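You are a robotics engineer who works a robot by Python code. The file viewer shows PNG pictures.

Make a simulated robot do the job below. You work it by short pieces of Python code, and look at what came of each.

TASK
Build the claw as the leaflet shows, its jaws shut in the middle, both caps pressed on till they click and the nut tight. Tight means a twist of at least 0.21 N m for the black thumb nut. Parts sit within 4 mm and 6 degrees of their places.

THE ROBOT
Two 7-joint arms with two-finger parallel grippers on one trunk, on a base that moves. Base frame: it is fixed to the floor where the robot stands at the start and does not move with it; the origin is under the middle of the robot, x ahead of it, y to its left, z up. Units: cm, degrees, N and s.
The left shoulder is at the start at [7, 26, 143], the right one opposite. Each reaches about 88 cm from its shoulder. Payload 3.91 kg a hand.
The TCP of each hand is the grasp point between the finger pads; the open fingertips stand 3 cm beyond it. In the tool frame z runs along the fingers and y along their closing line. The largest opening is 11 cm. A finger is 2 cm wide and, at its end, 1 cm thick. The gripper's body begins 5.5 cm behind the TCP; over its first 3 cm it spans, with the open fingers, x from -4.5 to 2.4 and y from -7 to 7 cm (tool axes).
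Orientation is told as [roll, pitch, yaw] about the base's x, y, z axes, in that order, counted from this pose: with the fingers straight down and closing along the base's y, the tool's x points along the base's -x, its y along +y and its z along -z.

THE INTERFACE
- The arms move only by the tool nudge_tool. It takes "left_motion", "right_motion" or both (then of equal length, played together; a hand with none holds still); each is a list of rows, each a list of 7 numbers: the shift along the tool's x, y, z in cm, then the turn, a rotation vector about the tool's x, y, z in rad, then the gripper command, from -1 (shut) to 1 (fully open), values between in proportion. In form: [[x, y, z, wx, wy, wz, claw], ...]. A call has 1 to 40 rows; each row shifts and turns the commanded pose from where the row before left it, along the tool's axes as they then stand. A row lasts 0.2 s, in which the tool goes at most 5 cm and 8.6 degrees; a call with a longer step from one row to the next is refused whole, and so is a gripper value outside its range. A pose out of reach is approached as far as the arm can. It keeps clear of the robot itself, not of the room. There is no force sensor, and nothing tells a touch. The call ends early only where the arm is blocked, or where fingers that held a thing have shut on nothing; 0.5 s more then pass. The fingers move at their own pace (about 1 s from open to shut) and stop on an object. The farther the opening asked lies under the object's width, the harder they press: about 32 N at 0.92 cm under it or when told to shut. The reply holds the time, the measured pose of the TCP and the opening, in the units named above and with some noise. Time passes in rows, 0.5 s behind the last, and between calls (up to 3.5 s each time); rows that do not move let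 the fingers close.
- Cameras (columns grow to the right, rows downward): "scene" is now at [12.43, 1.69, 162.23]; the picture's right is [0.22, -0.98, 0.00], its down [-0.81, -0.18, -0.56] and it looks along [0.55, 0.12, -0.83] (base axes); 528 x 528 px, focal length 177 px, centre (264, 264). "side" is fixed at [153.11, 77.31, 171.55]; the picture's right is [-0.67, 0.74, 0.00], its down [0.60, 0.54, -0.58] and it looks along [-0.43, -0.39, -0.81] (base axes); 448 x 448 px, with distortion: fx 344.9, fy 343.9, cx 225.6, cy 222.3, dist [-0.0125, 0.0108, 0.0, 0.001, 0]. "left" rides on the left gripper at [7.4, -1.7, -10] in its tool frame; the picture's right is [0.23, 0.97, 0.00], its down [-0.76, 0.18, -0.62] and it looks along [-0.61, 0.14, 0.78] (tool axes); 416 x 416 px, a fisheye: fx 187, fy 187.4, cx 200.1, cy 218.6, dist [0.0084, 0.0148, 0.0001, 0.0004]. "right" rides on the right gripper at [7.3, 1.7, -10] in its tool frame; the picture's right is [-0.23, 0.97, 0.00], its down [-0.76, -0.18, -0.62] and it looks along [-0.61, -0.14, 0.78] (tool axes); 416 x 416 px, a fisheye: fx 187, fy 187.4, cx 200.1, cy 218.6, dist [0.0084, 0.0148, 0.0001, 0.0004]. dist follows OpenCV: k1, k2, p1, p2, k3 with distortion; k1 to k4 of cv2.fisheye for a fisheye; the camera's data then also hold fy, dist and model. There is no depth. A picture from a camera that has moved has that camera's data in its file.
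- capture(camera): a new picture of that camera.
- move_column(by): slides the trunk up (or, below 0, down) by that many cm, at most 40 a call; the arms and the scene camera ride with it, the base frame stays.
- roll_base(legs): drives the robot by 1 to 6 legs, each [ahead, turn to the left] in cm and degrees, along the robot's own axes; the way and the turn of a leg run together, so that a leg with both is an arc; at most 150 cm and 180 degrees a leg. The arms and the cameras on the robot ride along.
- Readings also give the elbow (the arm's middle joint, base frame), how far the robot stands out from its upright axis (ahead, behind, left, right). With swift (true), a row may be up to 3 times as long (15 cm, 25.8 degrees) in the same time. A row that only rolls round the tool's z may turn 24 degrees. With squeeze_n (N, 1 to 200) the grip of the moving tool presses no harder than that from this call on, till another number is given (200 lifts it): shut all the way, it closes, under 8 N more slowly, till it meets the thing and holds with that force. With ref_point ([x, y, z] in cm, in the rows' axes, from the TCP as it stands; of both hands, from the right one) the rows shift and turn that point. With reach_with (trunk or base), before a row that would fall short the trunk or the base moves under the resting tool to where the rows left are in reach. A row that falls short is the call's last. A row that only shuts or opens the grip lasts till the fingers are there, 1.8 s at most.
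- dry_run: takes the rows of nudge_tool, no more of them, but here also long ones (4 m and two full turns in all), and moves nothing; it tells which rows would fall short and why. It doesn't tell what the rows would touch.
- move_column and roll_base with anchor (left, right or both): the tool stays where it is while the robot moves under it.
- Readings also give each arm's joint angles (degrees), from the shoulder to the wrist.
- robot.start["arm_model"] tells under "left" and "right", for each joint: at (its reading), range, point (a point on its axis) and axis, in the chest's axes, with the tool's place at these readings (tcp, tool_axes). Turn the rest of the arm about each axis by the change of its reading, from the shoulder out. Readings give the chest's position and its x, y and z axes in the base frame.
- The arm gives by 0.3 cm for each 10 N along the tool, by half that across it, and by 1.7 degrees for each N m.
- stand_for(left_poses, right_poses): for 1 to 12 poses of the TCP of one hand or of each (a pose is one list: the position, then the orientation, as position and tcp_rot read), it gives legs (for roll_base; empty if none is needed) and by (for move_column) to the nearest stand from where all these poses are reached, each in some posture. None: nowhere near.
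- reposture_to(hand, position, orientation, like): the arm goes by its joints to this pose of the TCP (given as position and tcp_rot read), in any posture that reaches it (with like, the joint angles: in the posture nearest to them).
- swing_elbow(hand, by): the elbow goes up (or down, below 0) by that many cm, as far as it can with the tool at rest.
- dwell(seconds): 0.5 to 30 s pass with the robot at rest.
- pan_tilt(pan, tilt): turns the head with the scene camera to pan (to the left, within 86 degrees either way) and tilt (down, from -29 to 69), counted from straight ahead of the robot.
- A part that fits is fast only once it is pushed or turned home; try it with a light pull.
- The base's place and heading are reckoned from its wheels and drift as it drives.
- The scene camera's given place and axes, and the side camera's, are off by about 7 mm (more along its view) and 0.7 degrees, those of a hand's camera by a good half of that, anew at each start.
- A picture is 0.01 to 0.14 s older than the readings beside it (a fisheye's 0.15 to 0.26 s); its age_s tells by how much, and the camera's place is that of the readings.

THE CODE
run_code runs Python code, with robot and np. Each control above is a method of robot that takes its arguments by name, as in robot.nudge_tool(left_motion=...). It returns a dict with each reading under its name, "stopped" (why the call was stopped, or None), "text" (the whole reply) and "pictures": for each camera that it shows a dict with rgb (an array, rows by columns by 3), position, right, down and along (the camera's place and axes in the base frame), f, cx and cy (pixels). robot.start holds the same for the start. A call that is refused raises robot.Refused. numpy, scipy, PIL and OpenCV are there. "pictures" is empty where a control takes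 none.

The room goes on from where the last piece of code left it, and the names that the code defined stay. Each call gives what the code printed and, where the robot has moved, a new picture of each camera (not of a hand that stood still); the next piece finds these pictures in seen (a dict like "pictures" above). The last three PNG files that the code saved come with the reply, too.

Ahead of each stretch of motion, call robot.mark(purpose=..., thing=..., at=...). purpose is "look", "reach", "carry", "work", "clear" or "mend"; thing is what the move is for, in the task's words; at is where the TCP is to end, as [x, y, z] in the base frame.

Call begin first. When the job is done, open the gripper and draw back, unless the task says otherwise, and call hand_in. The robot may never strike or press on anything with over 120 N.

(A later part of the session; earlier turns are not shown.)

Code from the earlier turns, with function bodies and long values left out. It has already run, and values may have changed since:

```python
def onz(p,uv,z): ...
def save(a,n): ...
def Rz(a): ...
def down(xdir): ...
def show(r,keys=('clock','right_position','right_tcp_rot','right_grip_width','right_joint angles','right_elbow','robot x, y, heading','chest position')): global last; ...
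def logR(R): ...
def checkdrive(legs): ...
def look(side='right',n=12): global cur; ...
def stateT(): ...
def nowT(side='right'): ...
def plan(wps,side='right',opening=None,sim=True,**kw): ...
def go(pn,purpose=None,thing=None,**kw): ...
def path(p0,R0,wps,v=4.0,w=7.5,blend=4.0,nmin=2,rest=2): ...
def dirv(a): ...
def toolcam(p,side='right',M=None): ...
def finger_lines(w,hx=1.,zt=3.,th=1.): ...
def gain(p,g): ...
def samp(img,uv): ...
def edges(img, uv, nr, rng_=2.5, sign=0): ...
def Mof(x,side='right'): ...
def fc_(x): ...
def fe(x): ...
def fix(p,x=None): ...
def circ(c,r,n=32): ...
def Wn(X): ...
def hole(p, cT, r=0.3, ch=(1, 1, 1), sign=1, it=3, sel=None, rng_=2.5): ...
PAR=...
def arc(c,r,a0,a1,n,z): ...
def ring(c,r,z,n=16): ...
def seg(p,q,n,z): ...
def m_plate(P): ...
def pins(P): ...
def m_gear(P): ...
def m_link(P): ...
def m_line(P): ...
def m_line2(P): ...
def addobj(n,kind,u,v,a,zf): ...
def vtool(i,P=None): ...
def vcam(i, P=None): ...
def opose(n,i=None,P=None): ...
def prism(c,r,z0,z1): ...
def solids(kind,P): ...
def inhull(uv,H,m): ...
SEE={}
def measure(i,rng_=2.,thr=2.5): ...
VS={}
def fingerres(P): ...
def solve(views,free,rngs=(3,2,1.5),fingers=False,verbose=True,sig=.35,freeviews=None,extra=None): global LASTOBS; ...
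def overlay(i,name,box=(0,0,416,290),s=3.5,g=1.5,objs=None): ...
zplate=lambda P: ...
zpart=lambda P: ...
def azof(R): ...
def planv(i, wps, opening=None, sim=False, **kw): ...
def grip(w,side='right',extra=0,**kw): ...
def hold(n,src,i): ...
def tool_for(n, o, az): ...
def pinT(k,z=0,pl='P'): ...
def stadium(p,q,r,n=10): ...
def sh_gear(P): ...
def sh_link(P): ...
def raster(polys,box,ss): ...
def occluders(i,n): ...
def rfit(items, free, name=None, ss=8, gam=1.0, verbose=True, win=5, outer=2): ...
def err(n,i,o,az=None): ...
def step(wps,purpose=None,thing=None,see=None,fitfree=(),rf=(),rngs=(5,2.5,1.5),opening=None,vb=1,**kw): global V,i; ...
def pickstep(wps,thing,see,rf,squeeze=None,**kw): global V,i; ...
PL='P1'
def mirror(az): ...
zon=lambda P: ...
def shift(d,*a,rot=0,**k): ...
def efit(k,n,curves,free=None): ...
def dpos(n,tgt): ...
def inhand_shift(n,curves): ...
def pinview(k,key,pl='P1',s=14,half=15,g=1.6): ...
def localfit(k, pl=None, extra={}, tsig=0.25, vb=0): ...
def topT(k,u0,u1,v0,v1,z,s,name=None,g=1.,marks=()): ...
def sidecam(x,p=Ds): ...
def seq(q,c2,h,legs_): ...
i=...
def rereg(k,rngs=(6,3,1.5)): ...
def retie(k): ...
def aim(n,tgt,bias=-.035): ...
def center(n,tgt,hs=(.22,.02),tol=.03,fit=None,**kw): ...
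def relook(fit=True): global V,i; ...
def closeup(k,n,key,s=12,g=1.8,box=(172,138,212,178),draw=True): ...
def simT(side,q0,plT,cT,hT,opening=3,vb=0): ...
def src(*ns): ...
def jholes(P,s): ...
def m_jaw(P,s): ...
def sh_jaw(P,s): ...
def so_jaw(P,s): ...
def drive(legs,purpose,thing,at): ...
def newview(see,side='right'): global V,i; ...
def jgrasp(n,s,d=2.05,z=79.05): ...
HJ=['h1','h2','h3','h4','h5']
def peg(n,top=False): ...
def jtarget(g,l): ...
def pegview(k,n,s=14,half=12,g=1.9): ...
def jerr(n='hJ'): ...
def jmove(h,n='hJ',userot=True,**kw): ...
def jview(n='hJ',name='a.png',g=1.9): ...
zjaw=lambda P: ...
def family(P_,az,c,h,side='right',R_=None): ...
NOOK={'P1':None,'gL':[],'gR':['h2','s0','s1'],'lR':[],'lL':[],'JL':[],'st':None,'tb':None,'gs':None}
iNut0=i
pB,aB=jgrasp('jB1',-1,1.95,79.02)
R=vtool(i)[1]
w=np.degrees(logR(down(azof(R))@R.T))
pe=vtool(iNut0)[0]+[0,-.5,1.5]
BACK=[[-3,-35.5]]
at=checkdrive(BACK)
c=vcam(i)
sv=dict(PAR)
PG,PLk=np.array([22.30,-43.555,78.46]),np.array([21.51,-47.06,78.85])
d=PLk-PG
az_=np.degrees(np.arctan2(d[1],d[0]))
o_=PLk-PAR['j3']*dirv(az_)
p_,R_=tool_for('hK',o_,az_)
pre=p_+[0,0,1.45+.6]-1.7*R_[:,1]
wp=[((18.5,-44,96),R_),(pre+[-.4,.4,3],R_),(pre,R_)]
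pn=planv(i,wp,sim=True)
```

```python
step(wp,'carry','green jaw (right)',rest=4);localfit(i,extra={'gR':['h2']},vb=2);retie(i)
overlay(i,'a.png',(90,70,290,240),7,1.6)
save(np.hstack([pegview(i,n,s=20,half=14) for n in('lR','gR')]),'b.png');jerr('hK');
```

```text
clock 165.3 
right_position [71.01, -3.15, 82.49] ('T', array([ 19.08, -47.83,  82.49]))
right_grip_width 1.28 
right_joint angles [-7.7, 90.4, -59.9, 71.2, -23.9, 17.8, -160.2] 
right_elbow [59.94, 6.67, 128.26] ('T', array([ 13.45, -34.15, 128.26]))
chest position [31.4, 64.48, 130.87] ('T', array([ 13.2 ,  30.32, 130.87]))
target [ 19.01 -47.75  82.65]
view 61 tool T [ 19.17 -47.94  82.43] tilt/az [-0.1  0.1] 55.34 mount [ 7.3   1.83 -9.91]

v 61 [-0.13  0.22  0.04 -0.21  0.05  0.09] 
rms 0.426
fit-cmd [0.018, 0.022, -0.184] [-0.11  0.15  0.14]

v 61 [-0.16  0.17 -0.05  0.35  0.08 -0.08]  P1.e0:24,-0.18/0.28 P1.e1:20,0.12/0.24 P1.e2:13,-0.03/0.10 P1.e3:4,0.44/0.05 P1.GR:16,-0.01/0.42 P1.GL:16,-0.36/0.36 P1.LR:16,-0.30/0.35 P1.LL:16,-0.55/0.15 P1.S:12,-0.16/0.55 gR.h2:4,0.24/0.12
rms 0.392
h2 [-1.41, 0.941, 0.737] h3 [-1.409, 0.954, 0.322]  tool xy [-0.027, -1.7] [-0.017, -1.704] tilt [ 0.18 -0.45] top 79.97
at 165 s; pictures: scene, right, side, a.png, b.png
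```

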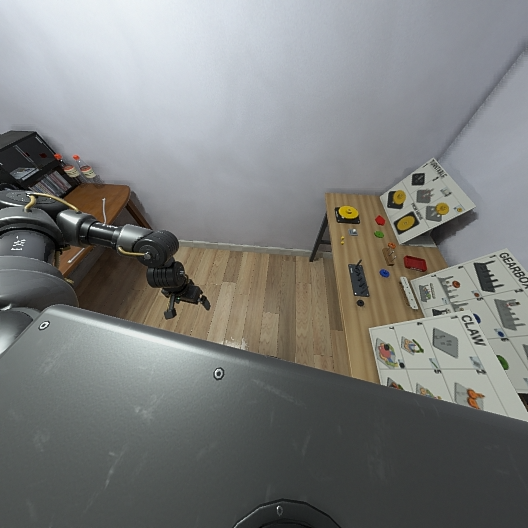

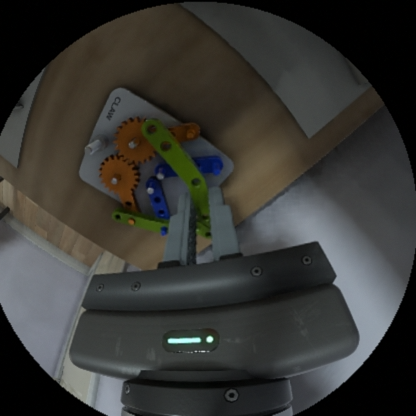

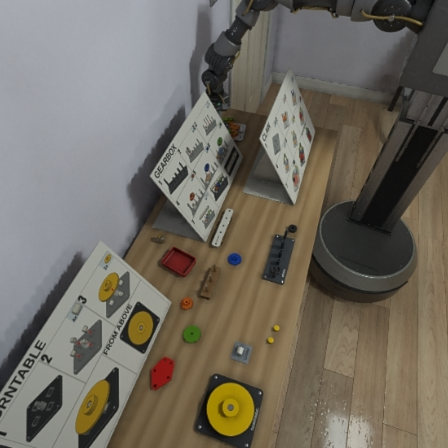

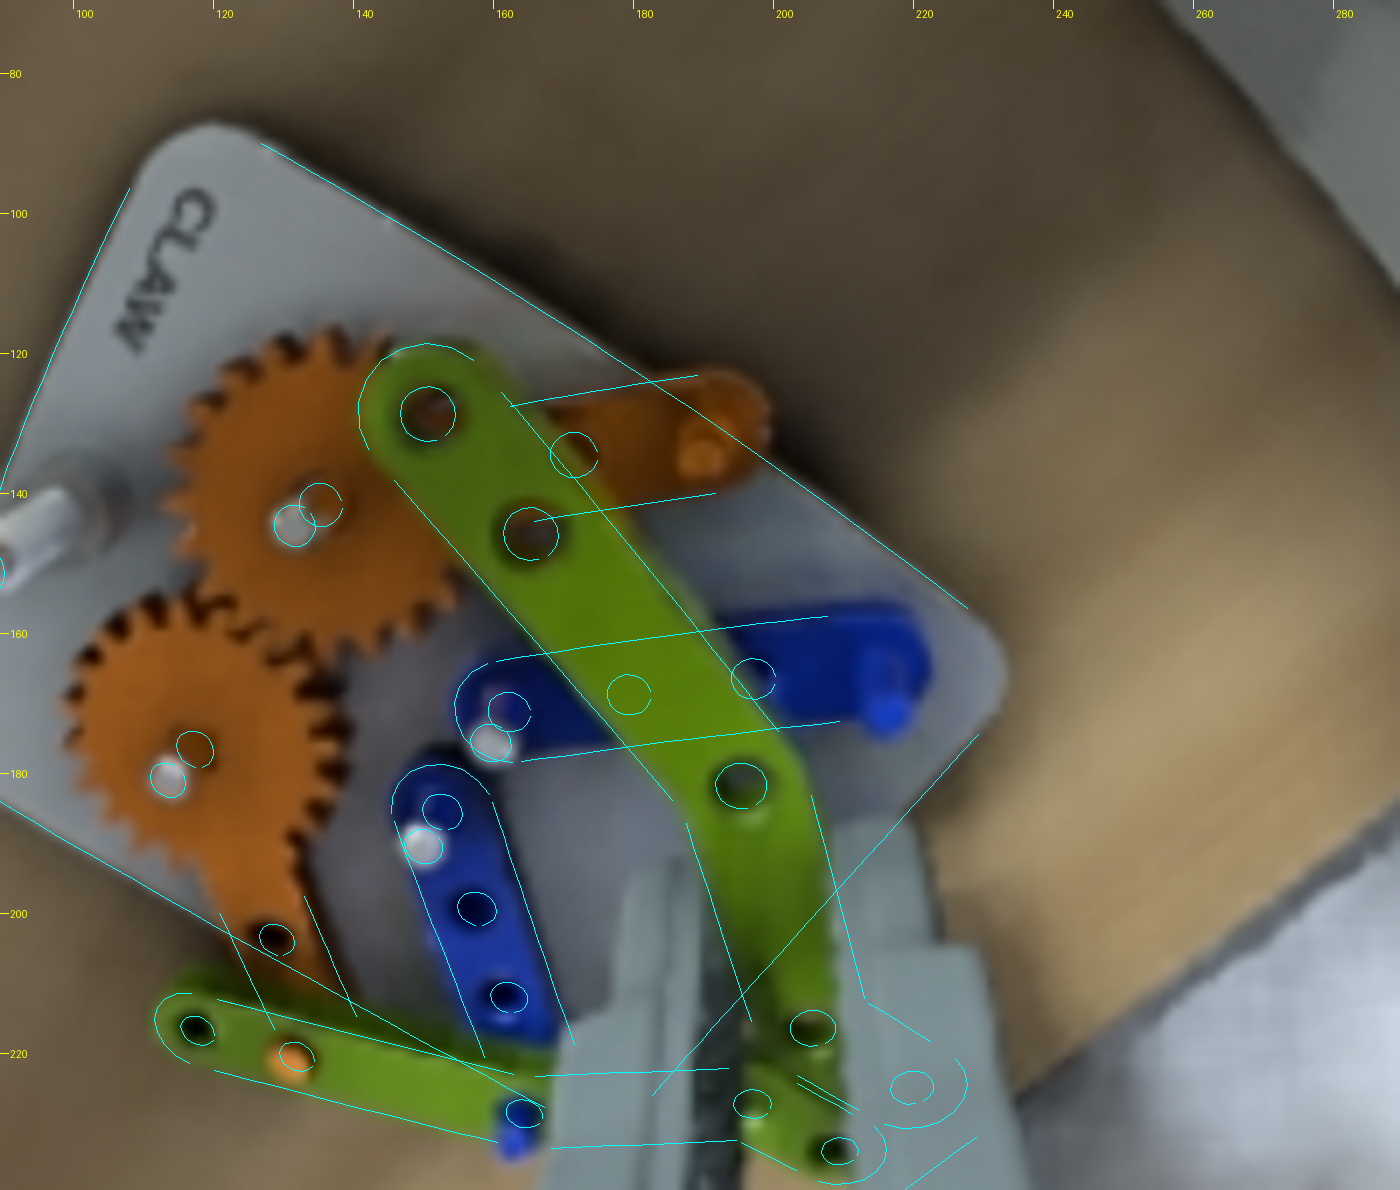

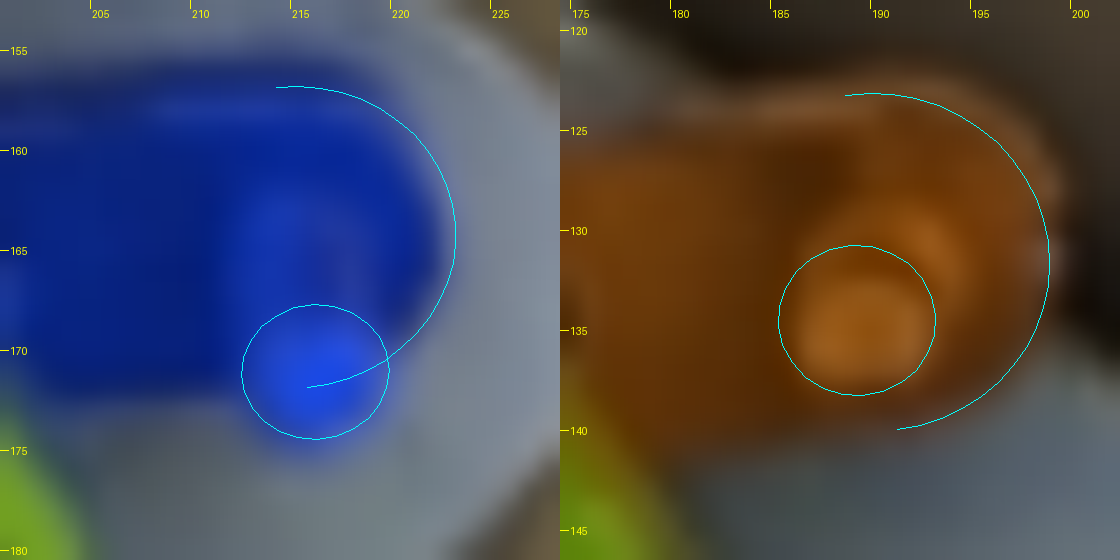

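```python
def lfit(k,extra={},vb=0):
    for j in(3,4): PAR['v%d_%d'%(k,j)]=PAR.get('v%d_%d'%(k,j),0)*.3
    s_=SEE[k];SEE[k]={n:(None if n==PL else extra.get(n,[])) for n in s_};VS[k]=(.5,.5,.15,.03,.03,.6);solve([k],[],rngs=(3,2,1.5),verbose=vb);SEE[k]=s_
lfit(i,vb=2);retie(i);c=vcam(i)
a_,b_=onz(c,(189.5,135.0),78.46),onz(c,(216.0,171.4),78.85);print(a_,b_,np.linalg.norm((a_-b_)[:2]))
PG,PLk=(PG+2*a_)/3,(PLk+2*b_)/3
PAR.update(hK_u=5.32,hK_v=1.375)
def jmove(h,n='hK',userot=True,**kw):
    e2,e3,da=jerr(n);p,R=vtool(i);da=da*userot;h3=PLk+e3;d=-e3+[0,0,h];d+= (Rz(da)@(p-h3)-(p-h3))
    shift(d,rot=da,**kw);lfit(i);jerr(n)
jmove(.15,v=.8,rest=6,vb=0);jview('hK')
```

```text
v 61 [-0.15  0.2  -0.    0.01  0.   -0.  ]  P1.e0:24,-0.17/0.28 P1.e1:20,0.21/0.21 P1.e2:13,-0.01/0.12 P1.e3:4,0.24/0.05 P1.GR:16,-0.00/0.51 P1.GL:16,-0.36/0.33 P1.LR:16,-0.31/0.37 P1.LL:16,-0.55/0.15 P1.S:11,-0.23/0.55
rms 0.404
[ 22.25 -43.55  78.46] [ 21.47 -47.07  78.85] 3.5988571826386826
h2 [-1.369, 0.974, 0.759] h3 [-1.37, 0.992, 0.363]  tool xy [0.023, -1.682] [0.037, -1.692] tilt [ 0.1  -0.11] top 80.01
clock 167.4 
right_position [72.59, -3.37, 82.32] ('T', array([ 20.25, -48.52,  82.32]))
right_grip_width 1.28 
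right_joint angles [-4.6, 88.2, -57.1, 66.9, -30.2, 18.4, -164.3] 
right_elbow [59.62, 6.74, 126.76] ('T', array([ 13.03, -33.74, 126.76]))
chest position [31.4, 64.48, 130.87] ('T', array([ 13.04,  30.52, 130.87]))
target [ 20.38 -48.74  82.21]
view 62 tool T [ 20.29 -48.72  82.26] tilt/az [-0.25  0.02] 55.29 mount [ 7.22  1.87 -9.89]
fit-cmd [-0.032, 0.068, 0.112] [-0.17 -0.12  0.03]
h2 [-0.03, 0.04, 0.608] h3 [-0.027, 0.057, 0.22]  tool xy [0.015, -0.049] [0.031, -0.055] tilt [ 0.24 -0.03] top 79.87
at 167 s; pictures: scene, right, side, a.png
```

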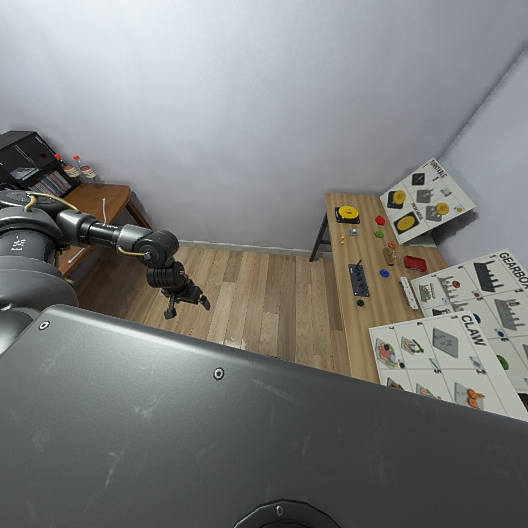

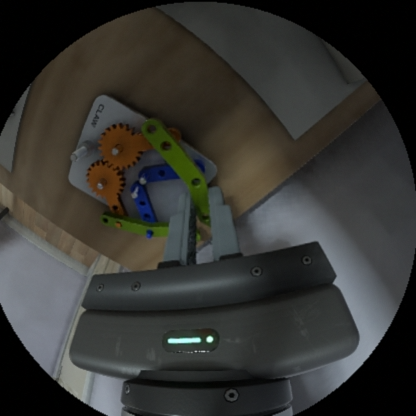

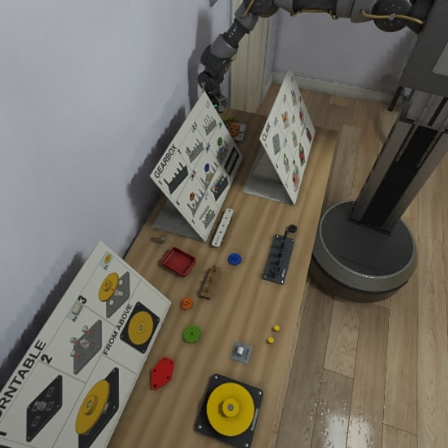

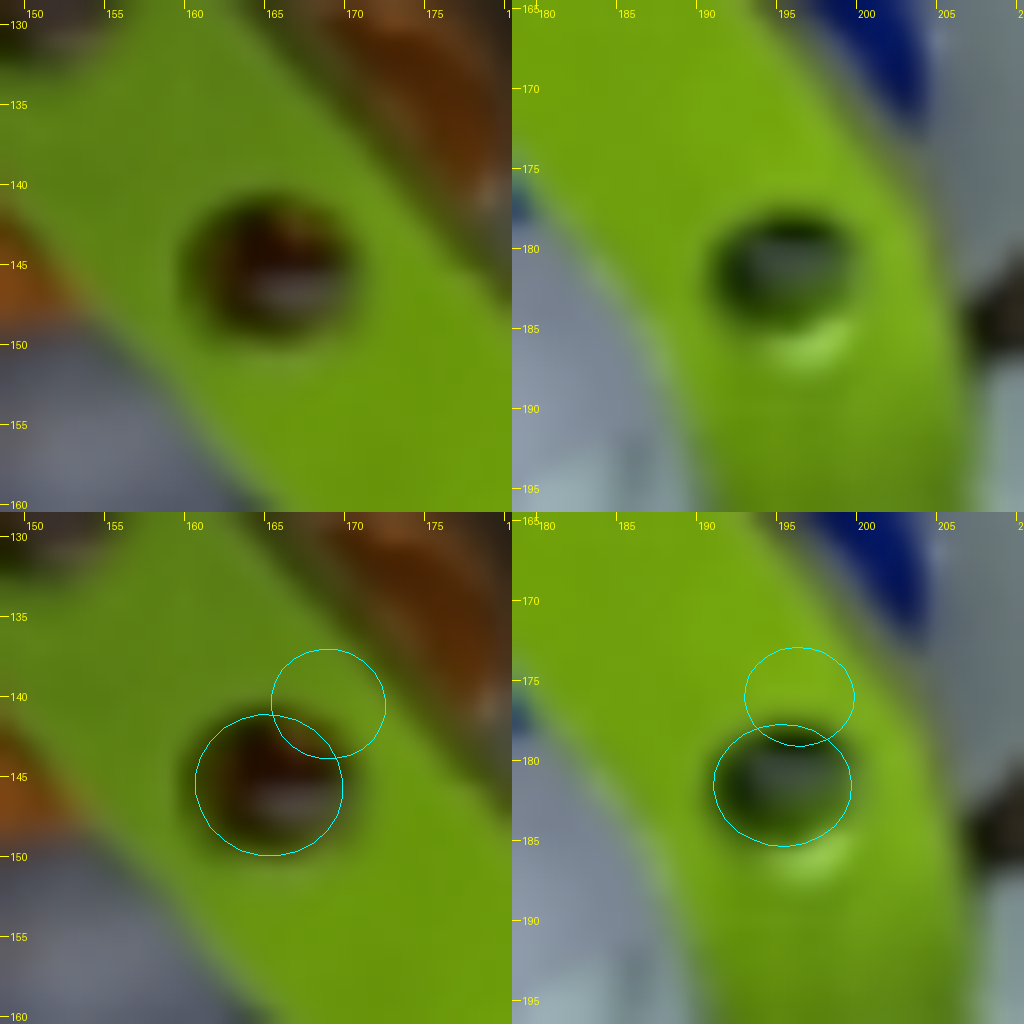

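```python
jmove(.04,v=.3,rest=3,vb=0,userot=False);jview('hK')
```

```text
h2 [-0.03, 0.04, 0.608] h3 [-0.027, 0.057, 0.22]  tool xy [0.015, -0.049] [0.031, -0.055] tilt [ 0.24 -0.03] top 79.87
clock 168.5 
right_position [72.73, -3.51, 82.16] ('T', array([ 20.31, -48.71,  82.16]))
right_grip_width 1.28 
right_joint angles [-4.3, 87.6, -57.0, 66.1, -30.6, 18.5, -164.9] 
right_elbow [59.75, 6.8, 126.57] ('T', array([ 13.18, -33.75, 126.57]))
chest position [31.4, 64.49, 130.87] ('T', array([ 13.05,  30.53, 130.87]))
target [ 20.39 -48.73  82.11]
view 63 tool T [ 20.33 -48.63  81.99] tilt/az [-0.09  0.22] 55.36 mount [ 7.39  1.68 -9.81]
fit-cmd [-0.048, -0.031, -0.084] [ 0.08 -0.39  0.14]
h2 [-0.05, -0.038, 0.316] h3 [-0.041, -0.022, -0.087]  tool xy [-0.058, -0.021] [-0.042, -0.021] tilt [ 0.08 -0.23] top 79.56
at 169 s; pictures: scene, side, a.png
```

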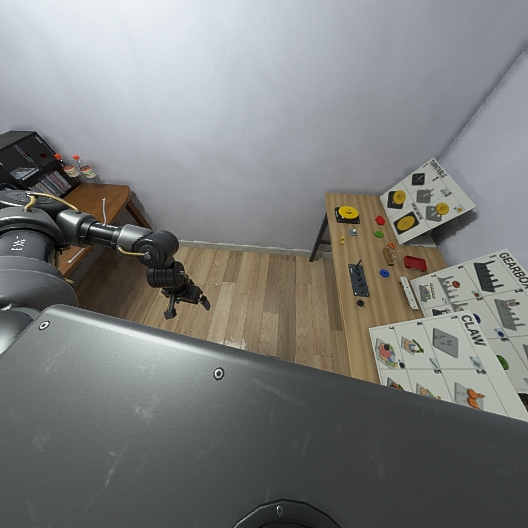

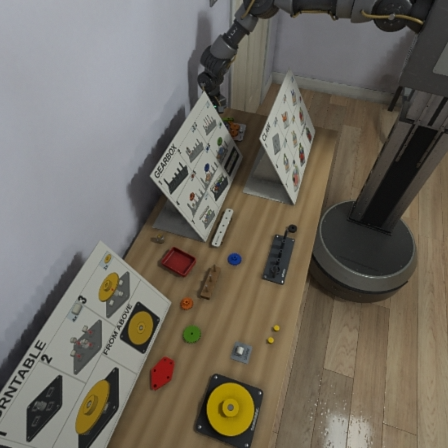

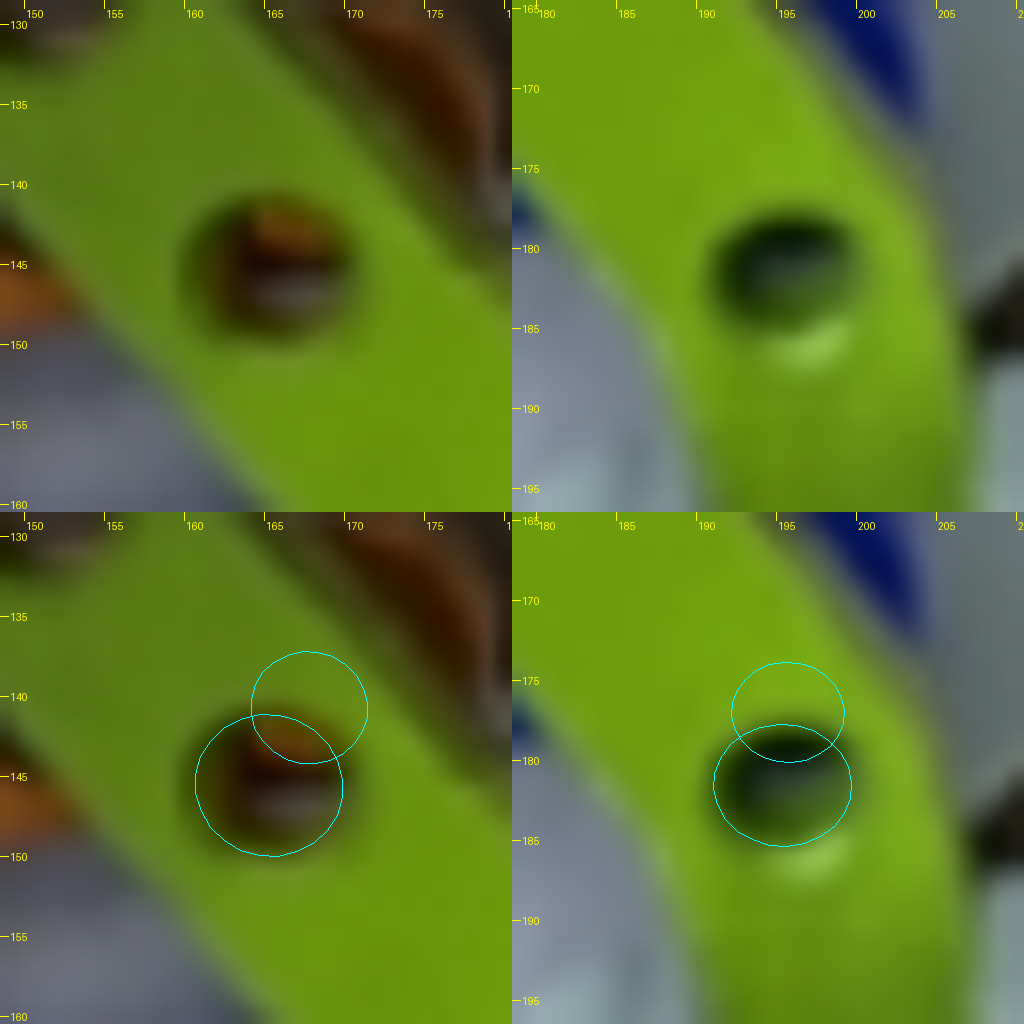

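```python
shift([[.035,.025,-.02],[.035,.025,-.27]],v=.15,blend=.02,rest=2,vb=0);lfit(i);jerr('hK');inhand_shift('hK',['h1','a0','a1','e']);jview('hK')
```

```text
clock 169.6 
right_position [72.65, -3.37, 81.84] ('T', array([ 20.3 , -48.55,  81.84]))
right_grip_width 1.28 
right_joint angles [-4.2, 87.2, -56.9, 65.8, -30.8, 18.3, -165.0] 
right_elbow [59.73, 6.76, 126.32] ('T', array([ 13.14, -33.77, 126.32]))
chest position [31.4, 64.48, 130.87] ('T', array([ 13.04,  30.52, 130.87]))
target [ 20.38 -48.74  81.7 ]
view 64 tool T [ 20.33 -48.63  81.83] tilt/az [-0.15  0.1 ] 55.35 mount [ 7.3   1.77 -9.95]
fit-cmd [-0.013, 0.045, 0.086] [-0.18 -0.17 -0.05]
h2 [-0.013, 0.026, 0.092] h3 [-0.009, 0.042, -0.303]  tool xy [0.014, -0.026] [0.029, -0.03] tilt [ 0.14 -0.11] top 79.35
in-hand shift [-0.028, -0.022]
at 170 s; pictures: scene, side, a.png
```

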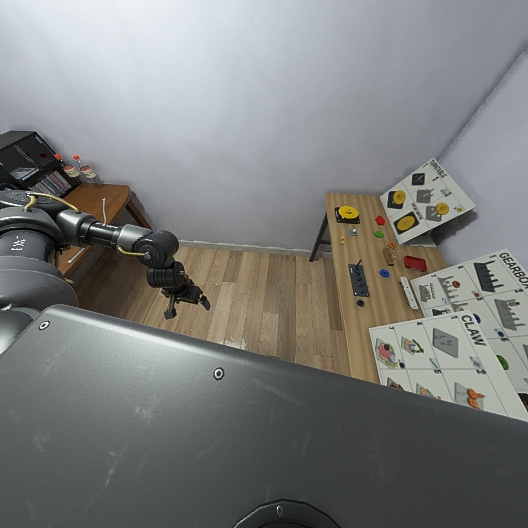

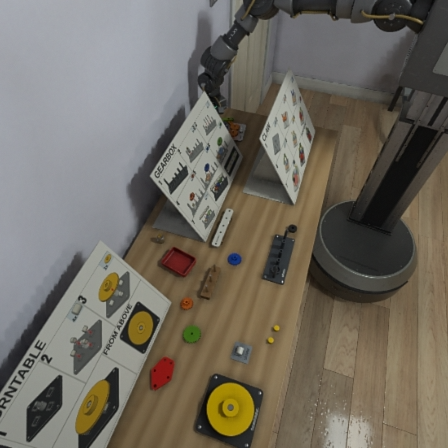

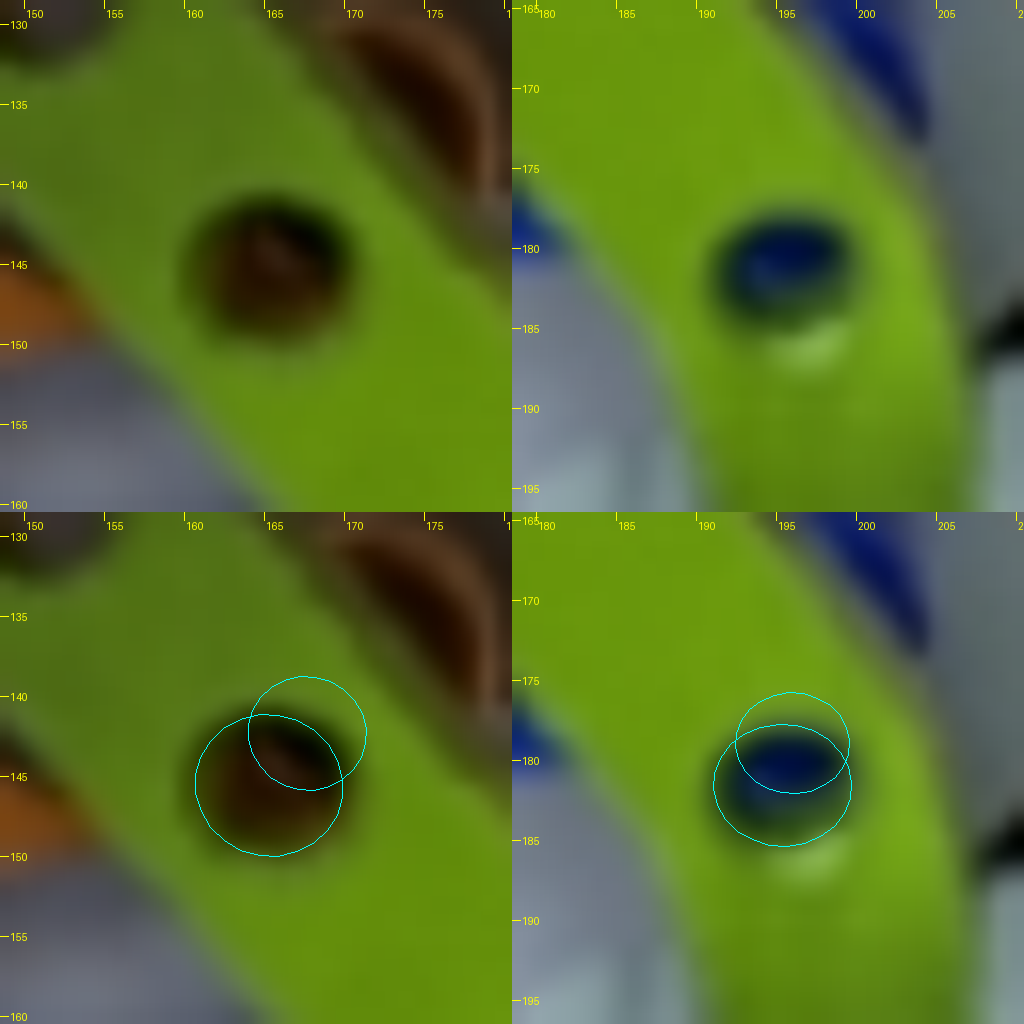

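```python
shift([.008,-.008,-.38],v=.2,rest=2,vb=0);lfit(i);jerr('hK');inhand_shift('hK',['h1','a0','a1','e']);jview('hK')
```

```text
clock 170.7 
right_position [72.65, -3.41, 81.5] ('T', array([ 20.28, -48.58,  81.5 ]))
right_grip_width 1.28 
right_joint angles [-3.8, 86.5, -56.8, 64.8, -31.3, 18.3, -165.8] 
right_elbow [59.77, 6.93, 125.75] ('T', array([ 13.25, -33.64, 125.75]))
chest position [31.39, 64.49, 130.87] ('T', array([ 13.04,  30.54, 130.87]))
target [ 20.38 -48.7   81.38]
view 65 tool T [ 20.3  -48.56  81.38] tilt/az [-0.08  0.09] 55.4 mount [ 7.38  1.69 -9.85]
fit-cmd [0.025, -0.045, 0.12] [-0.25 -0.23  0.12]
h2 [-0.008, -0.027, -0.254] h3 [0.002, -0.012, -0.649]  tool xy [-0.027, 0.009] [-0.009, 0.01] tilt [ 0.08 -0.1 ] top 79.0
in-hand shift [-0.03, -0.025]
at 171 s; pictures: scene, right, side, a.png
```

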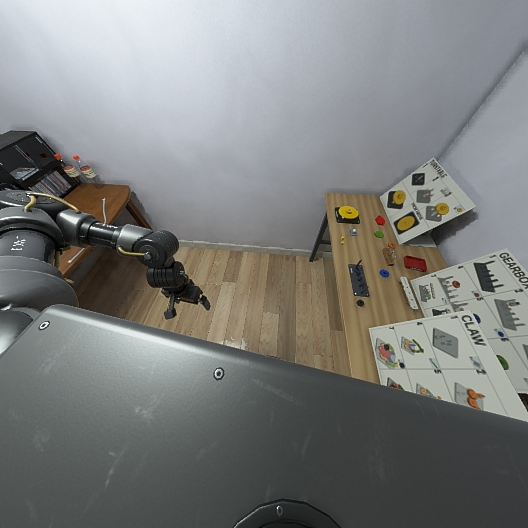

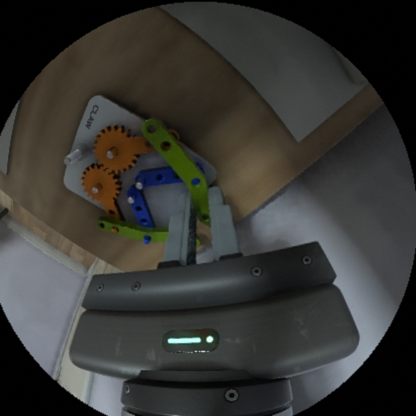

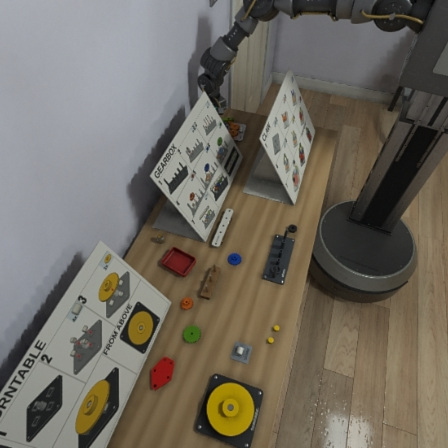

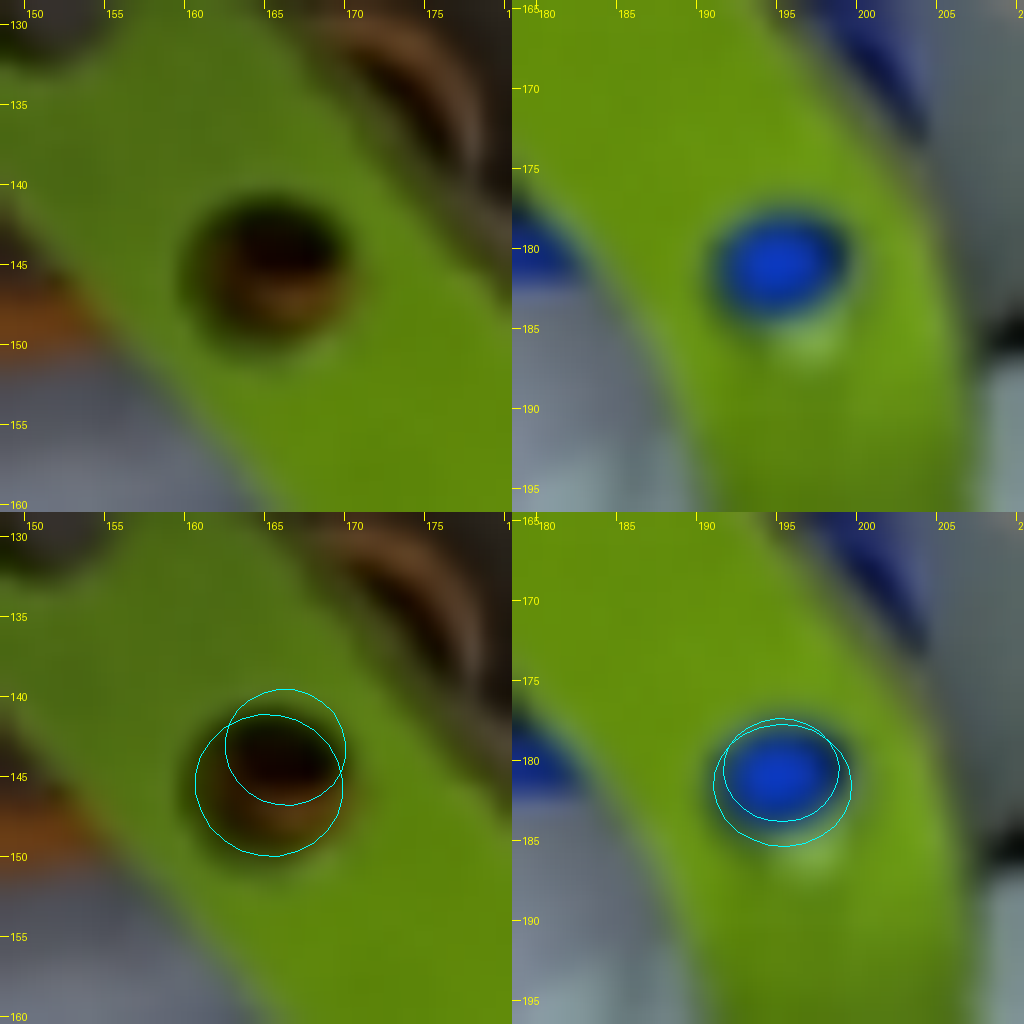

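```python
shift([.0,.012,-.66],v=.35,rest=2,vb=0);lfit(i);jerr('hK');inhand_shift('hK',['h1','a0','a1','e']);jview('hK')
overlay(i,'b.png',(50,70,270,260),6,1.6);
```

```text
clock 171.8 
right_position [72.47, -3.53, 80.82] ('T', array([ 20.07, -48.61,  80.82]))
right_grip_width 1.28 
right_joint angles [-3.5, 85.4, -56.8, 63.6, -31.6, 18.2, -166.5] 
right_elbow [59.69, 6.79, 125.25] ('T', array([ 13.12, -33.73, 125.25]))
chest position [31.4, 64.49, 130.87] ('T', array([ 13.05,  30.53, 130.87]))
target [ 20.39 -48.74  80.76]
view 66 tool T [ 20.27 -48.64  80.77] tilt/az [-0.16 -0.05] 55.41 mount [ 7.46  1.86 -9.9 ]
fit-cmd [-0.054, -0.011, 0.047] [-0.04 -0.23  0.01]
h2 [-0.06, -0.022, -0.891] h3 [-0.049, -0.007, -1.277]  tool xy [-0.05, -0.035] [-0.031, -0.035] tilt [0.14 0.04] top 78.37
in-hand shift [-0.034, -0.028]
at 172 s; pictures: scene, right, side, a.png, b.png
```

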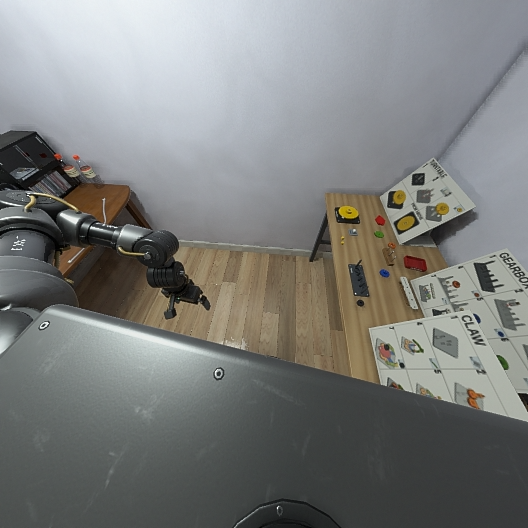

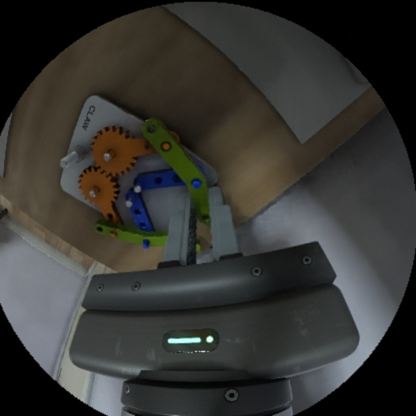

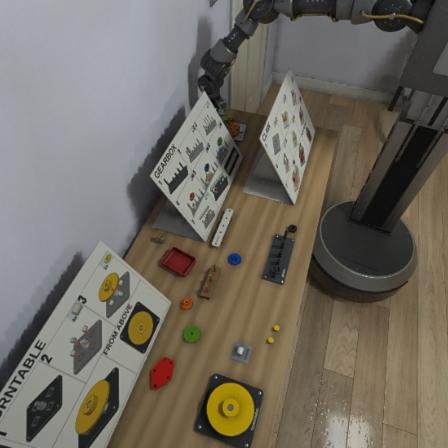

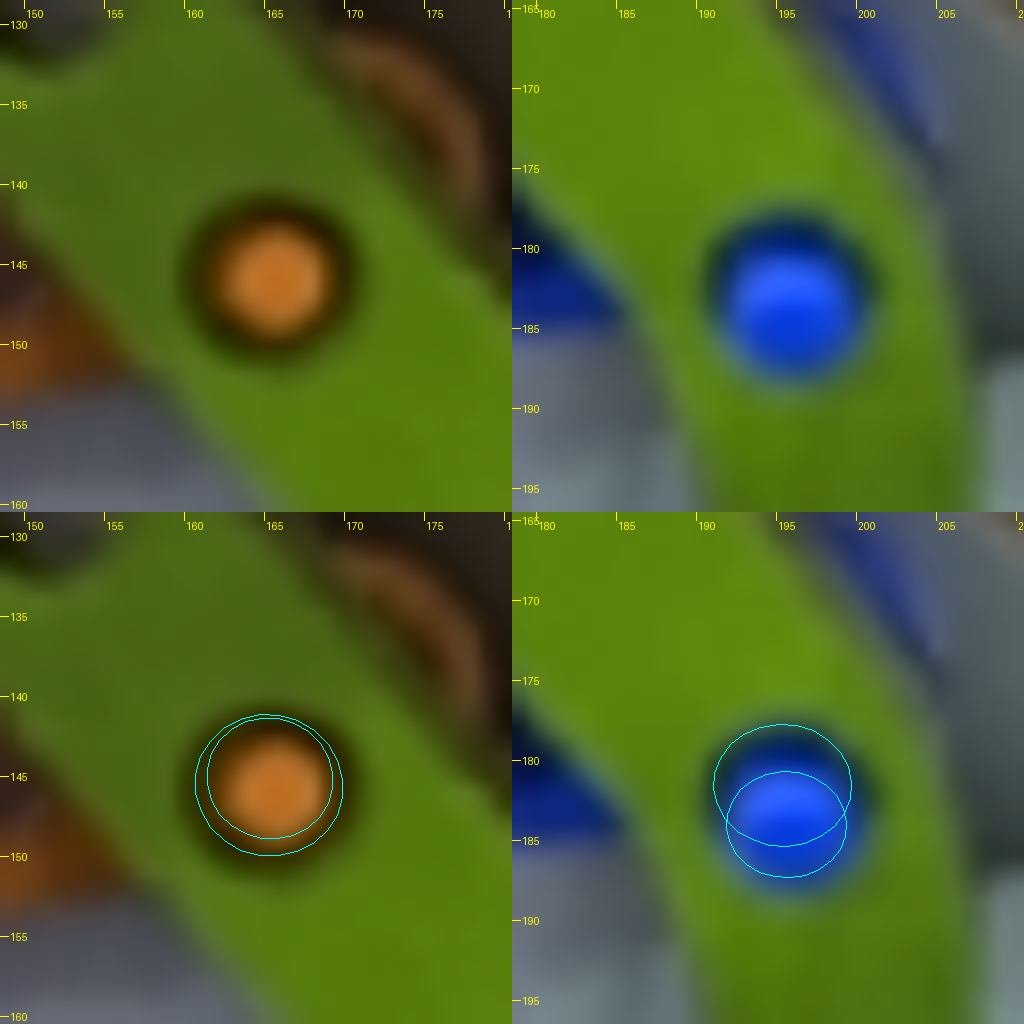

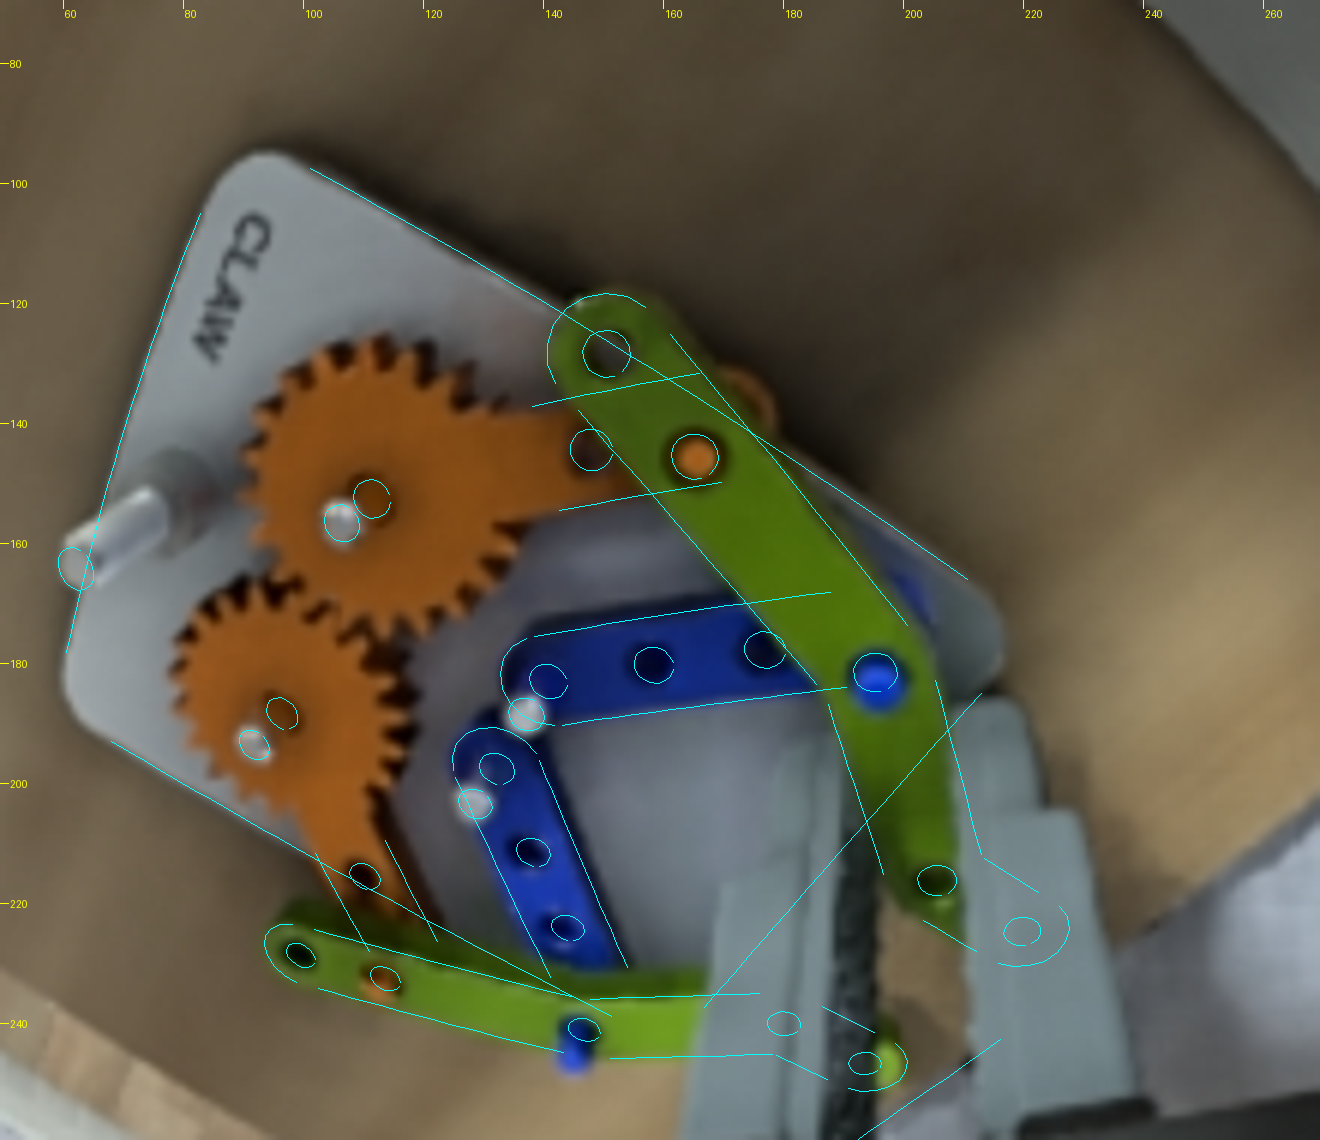

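```python
o,R=opose('hK',i);h3=o+PAR['j3']*R[:,0];d=h3-pinT('LR',0,PL);a0=np.degrees(np.arctan2(d[1],d[0]));a1=PAR[PL+'_a']-90+25.6;print(a0,a1,np.hypot(*d[:2]))
ds=[np.r_[4.78*(dirv(a)[:2]-dirv(a0)[:2]),-.07] for a in np.linspace(a0,a1,7)[1:]]
for n in('gR','lR'): PAR[n+'_a']+=a1-a0
b0=PAR['lL_a']
for n in('gL','lL'): PAR[n+'_a']-=a1-a0
dd=4.78*(dirv(PAR['lL_a'])-dirv(b0));PAR['JL_u']+=dd[0];PAR['JL_v']+=dd[1]
shift(ds,'work','shut the jaws',see={**NOOK,'gR':[],'hK':[]},v=.3,blend=.05,rest=3,vb=0);lfit(i,vb=2)
print('tool',vtool(i)[0]);overlay(i,'b.png',(50,60,270,260),6,1.6);
```

```text
-41.669563112335595 -59.1270133772123 4.764481972741882
clock 173.9 
right_position [72.03, -4.77, 80.82] ('T', array([ 19.13, -49.53,  80.82]))
right_grip_width 1.28 
right_joint angles [-4.1, 84.9, -57.3, 60.9, -30.8, 20.4, -167.6] 
right_elbow [59.71, 6.78, 124.39] ('T', array([ 13.13, -33.75, 124.39]))
chest position [31.4, 64.49, 130.87] ('T', array([ 13.05,  30.53, 130.87]))
target [ 19.22 -49.66  80.72]
view 67 tool T [ 19.34 -49.49  80.73] tilt/az [-0.07  0.06] 55.37 mount [ 7.5   1.83 -9.88]
fit-cmd [0.053, 0.012, 0.01] [ 0.22 -0.27 -0.04]

v 67 [-0.06 -0.15 -0.    0.02 -0.01  0.15]  P1.e0:30,-0.05/0.27 P1.e1:18,0.20/0.13 P1.e2:13,-0.13/0.14 P1.e3:3,0.20/0.12 P1.GR:16,-0.63/0.27 P1.GL:16,-0.27/0.41 P1.LR:16,-0.51/0.24 P1.LL:16,-0.49/0.19 P1.S:16,0.21/0.18
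rms 0.385
tool [ 19.28 -49.64  80.73]
at 174 s; pictures: scene, right, side, b.png
```

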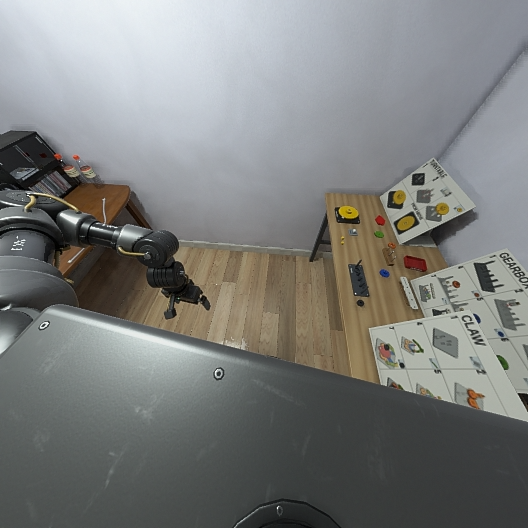

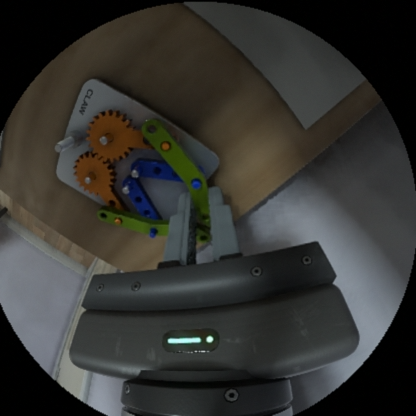

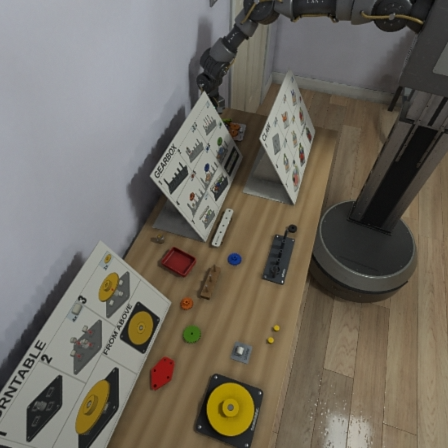

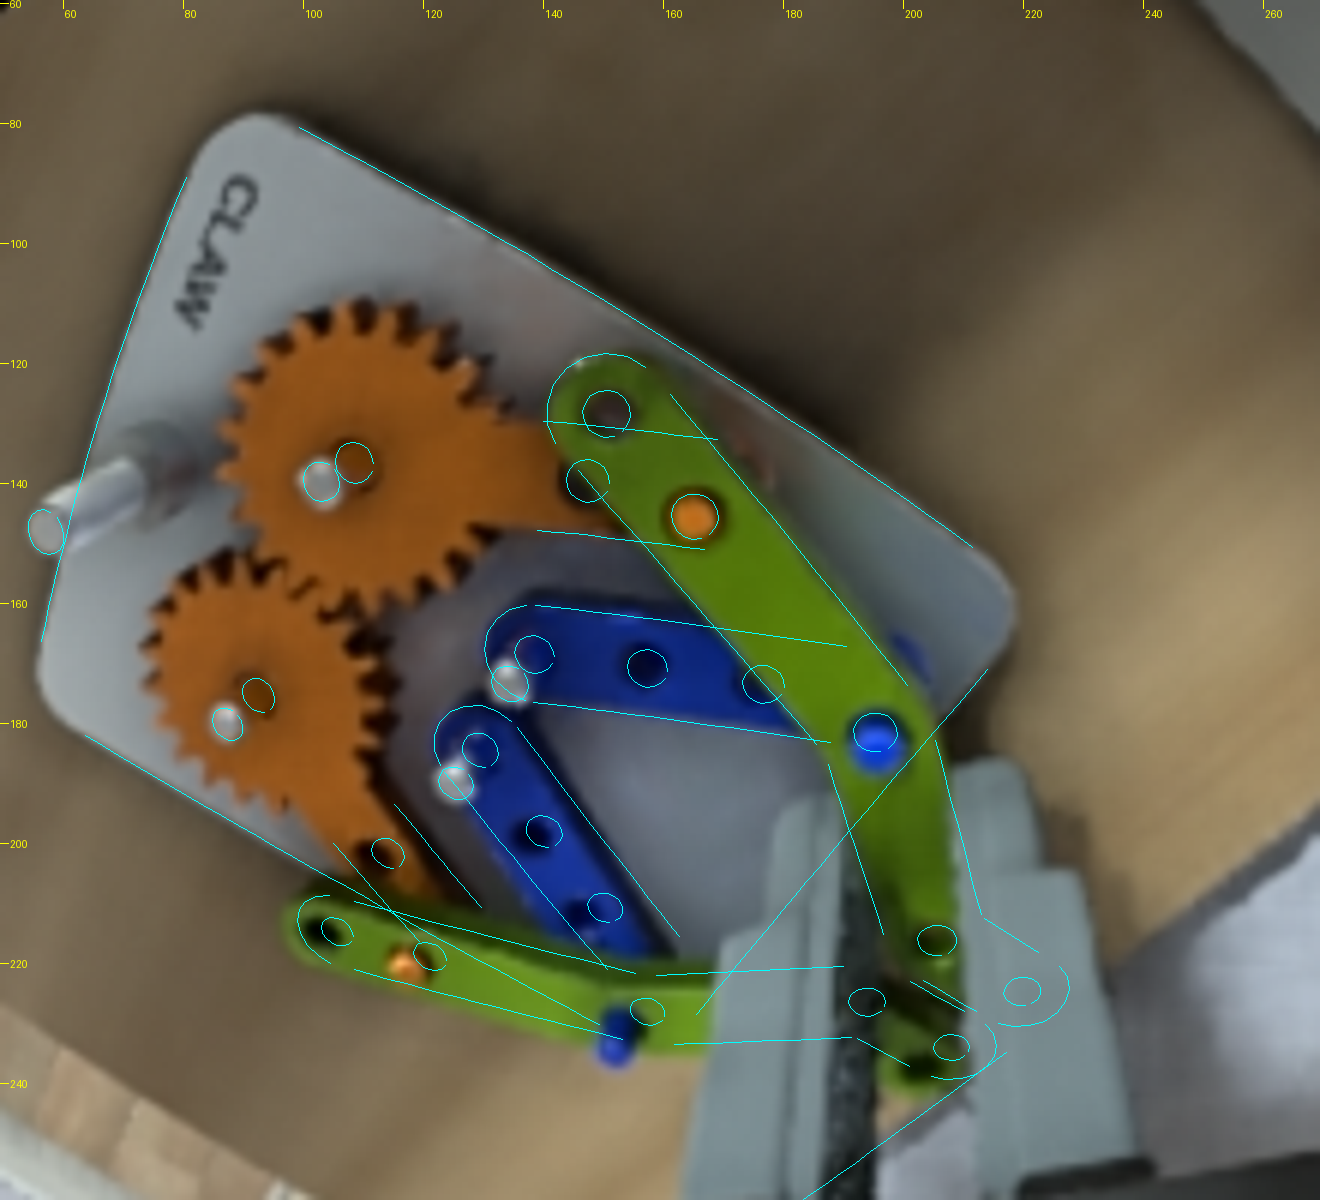

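```python
c=vcam(i);zj=zjaw(PAR)
def Pl(X): o,R=opose(PL);return R.T@(np.asarray(X)-o)
h1=onz(c,(102,215.3),zj);g_=onz(c,(116.3,220.5),78.46);l_=onz(c,(151.7,234.3),78.85);h5=onz(c,(202.5,237.5),zj)
for x in(h1,g_,l_,h5): print(x,Pl(x))
d=Pl(l_)-[-PAR['b'],-PAR['c'],0];print('theta L',np.degrees(np.arctan2(-d[0],-d[1])))
o,R=opose('hK',i);print([Pl(o+R@np.r_[h,0])[:2] for h in jholes(PAR,-1)])
d=Pl(o+PAR['j3']*R[:,0])-[PAR['b'],-PAR['c'],0];print('theta R',np.degrees(np.arctan2(d[0],-d[1])))
# has the plate moved against the table?
SEE[i]['P1']=[];sv=dict(PAR);VS[i]=(.5,.5,.01,.01,.01,.6);solve([i],[],rngs=(3,2),verbose=2);PAR.update(sv);SEE[i]['P1']=None
```

```text
[ 11.89 -43.48  78.19] [-5.03 -2.44  1.65]
[ 12.62 -44.91  78.46] [-4.43 -3.93  1.92]
[ 13.9  -48.28  78.85] [-3.46 -7.41  2.31]
[ 16.3  -52.44  78.19] [ -1.46 -11.78   1.65]
theta L 32.69411621401628
[array([ 4.61, -2.75]), array([ 4.11, -4.28]), array([ 3.02, -7.69]), array([  0.84, -10.38]), array([  0.84, -12.  ])]
theta R 26.421332197094706

v 67 [-0.   -0.25  0.   -0.    0.    0.14]  tb.l:3,-0.12/0.60
rms 0.6
at 174 s; pictures: none, as the robot has not moved
```

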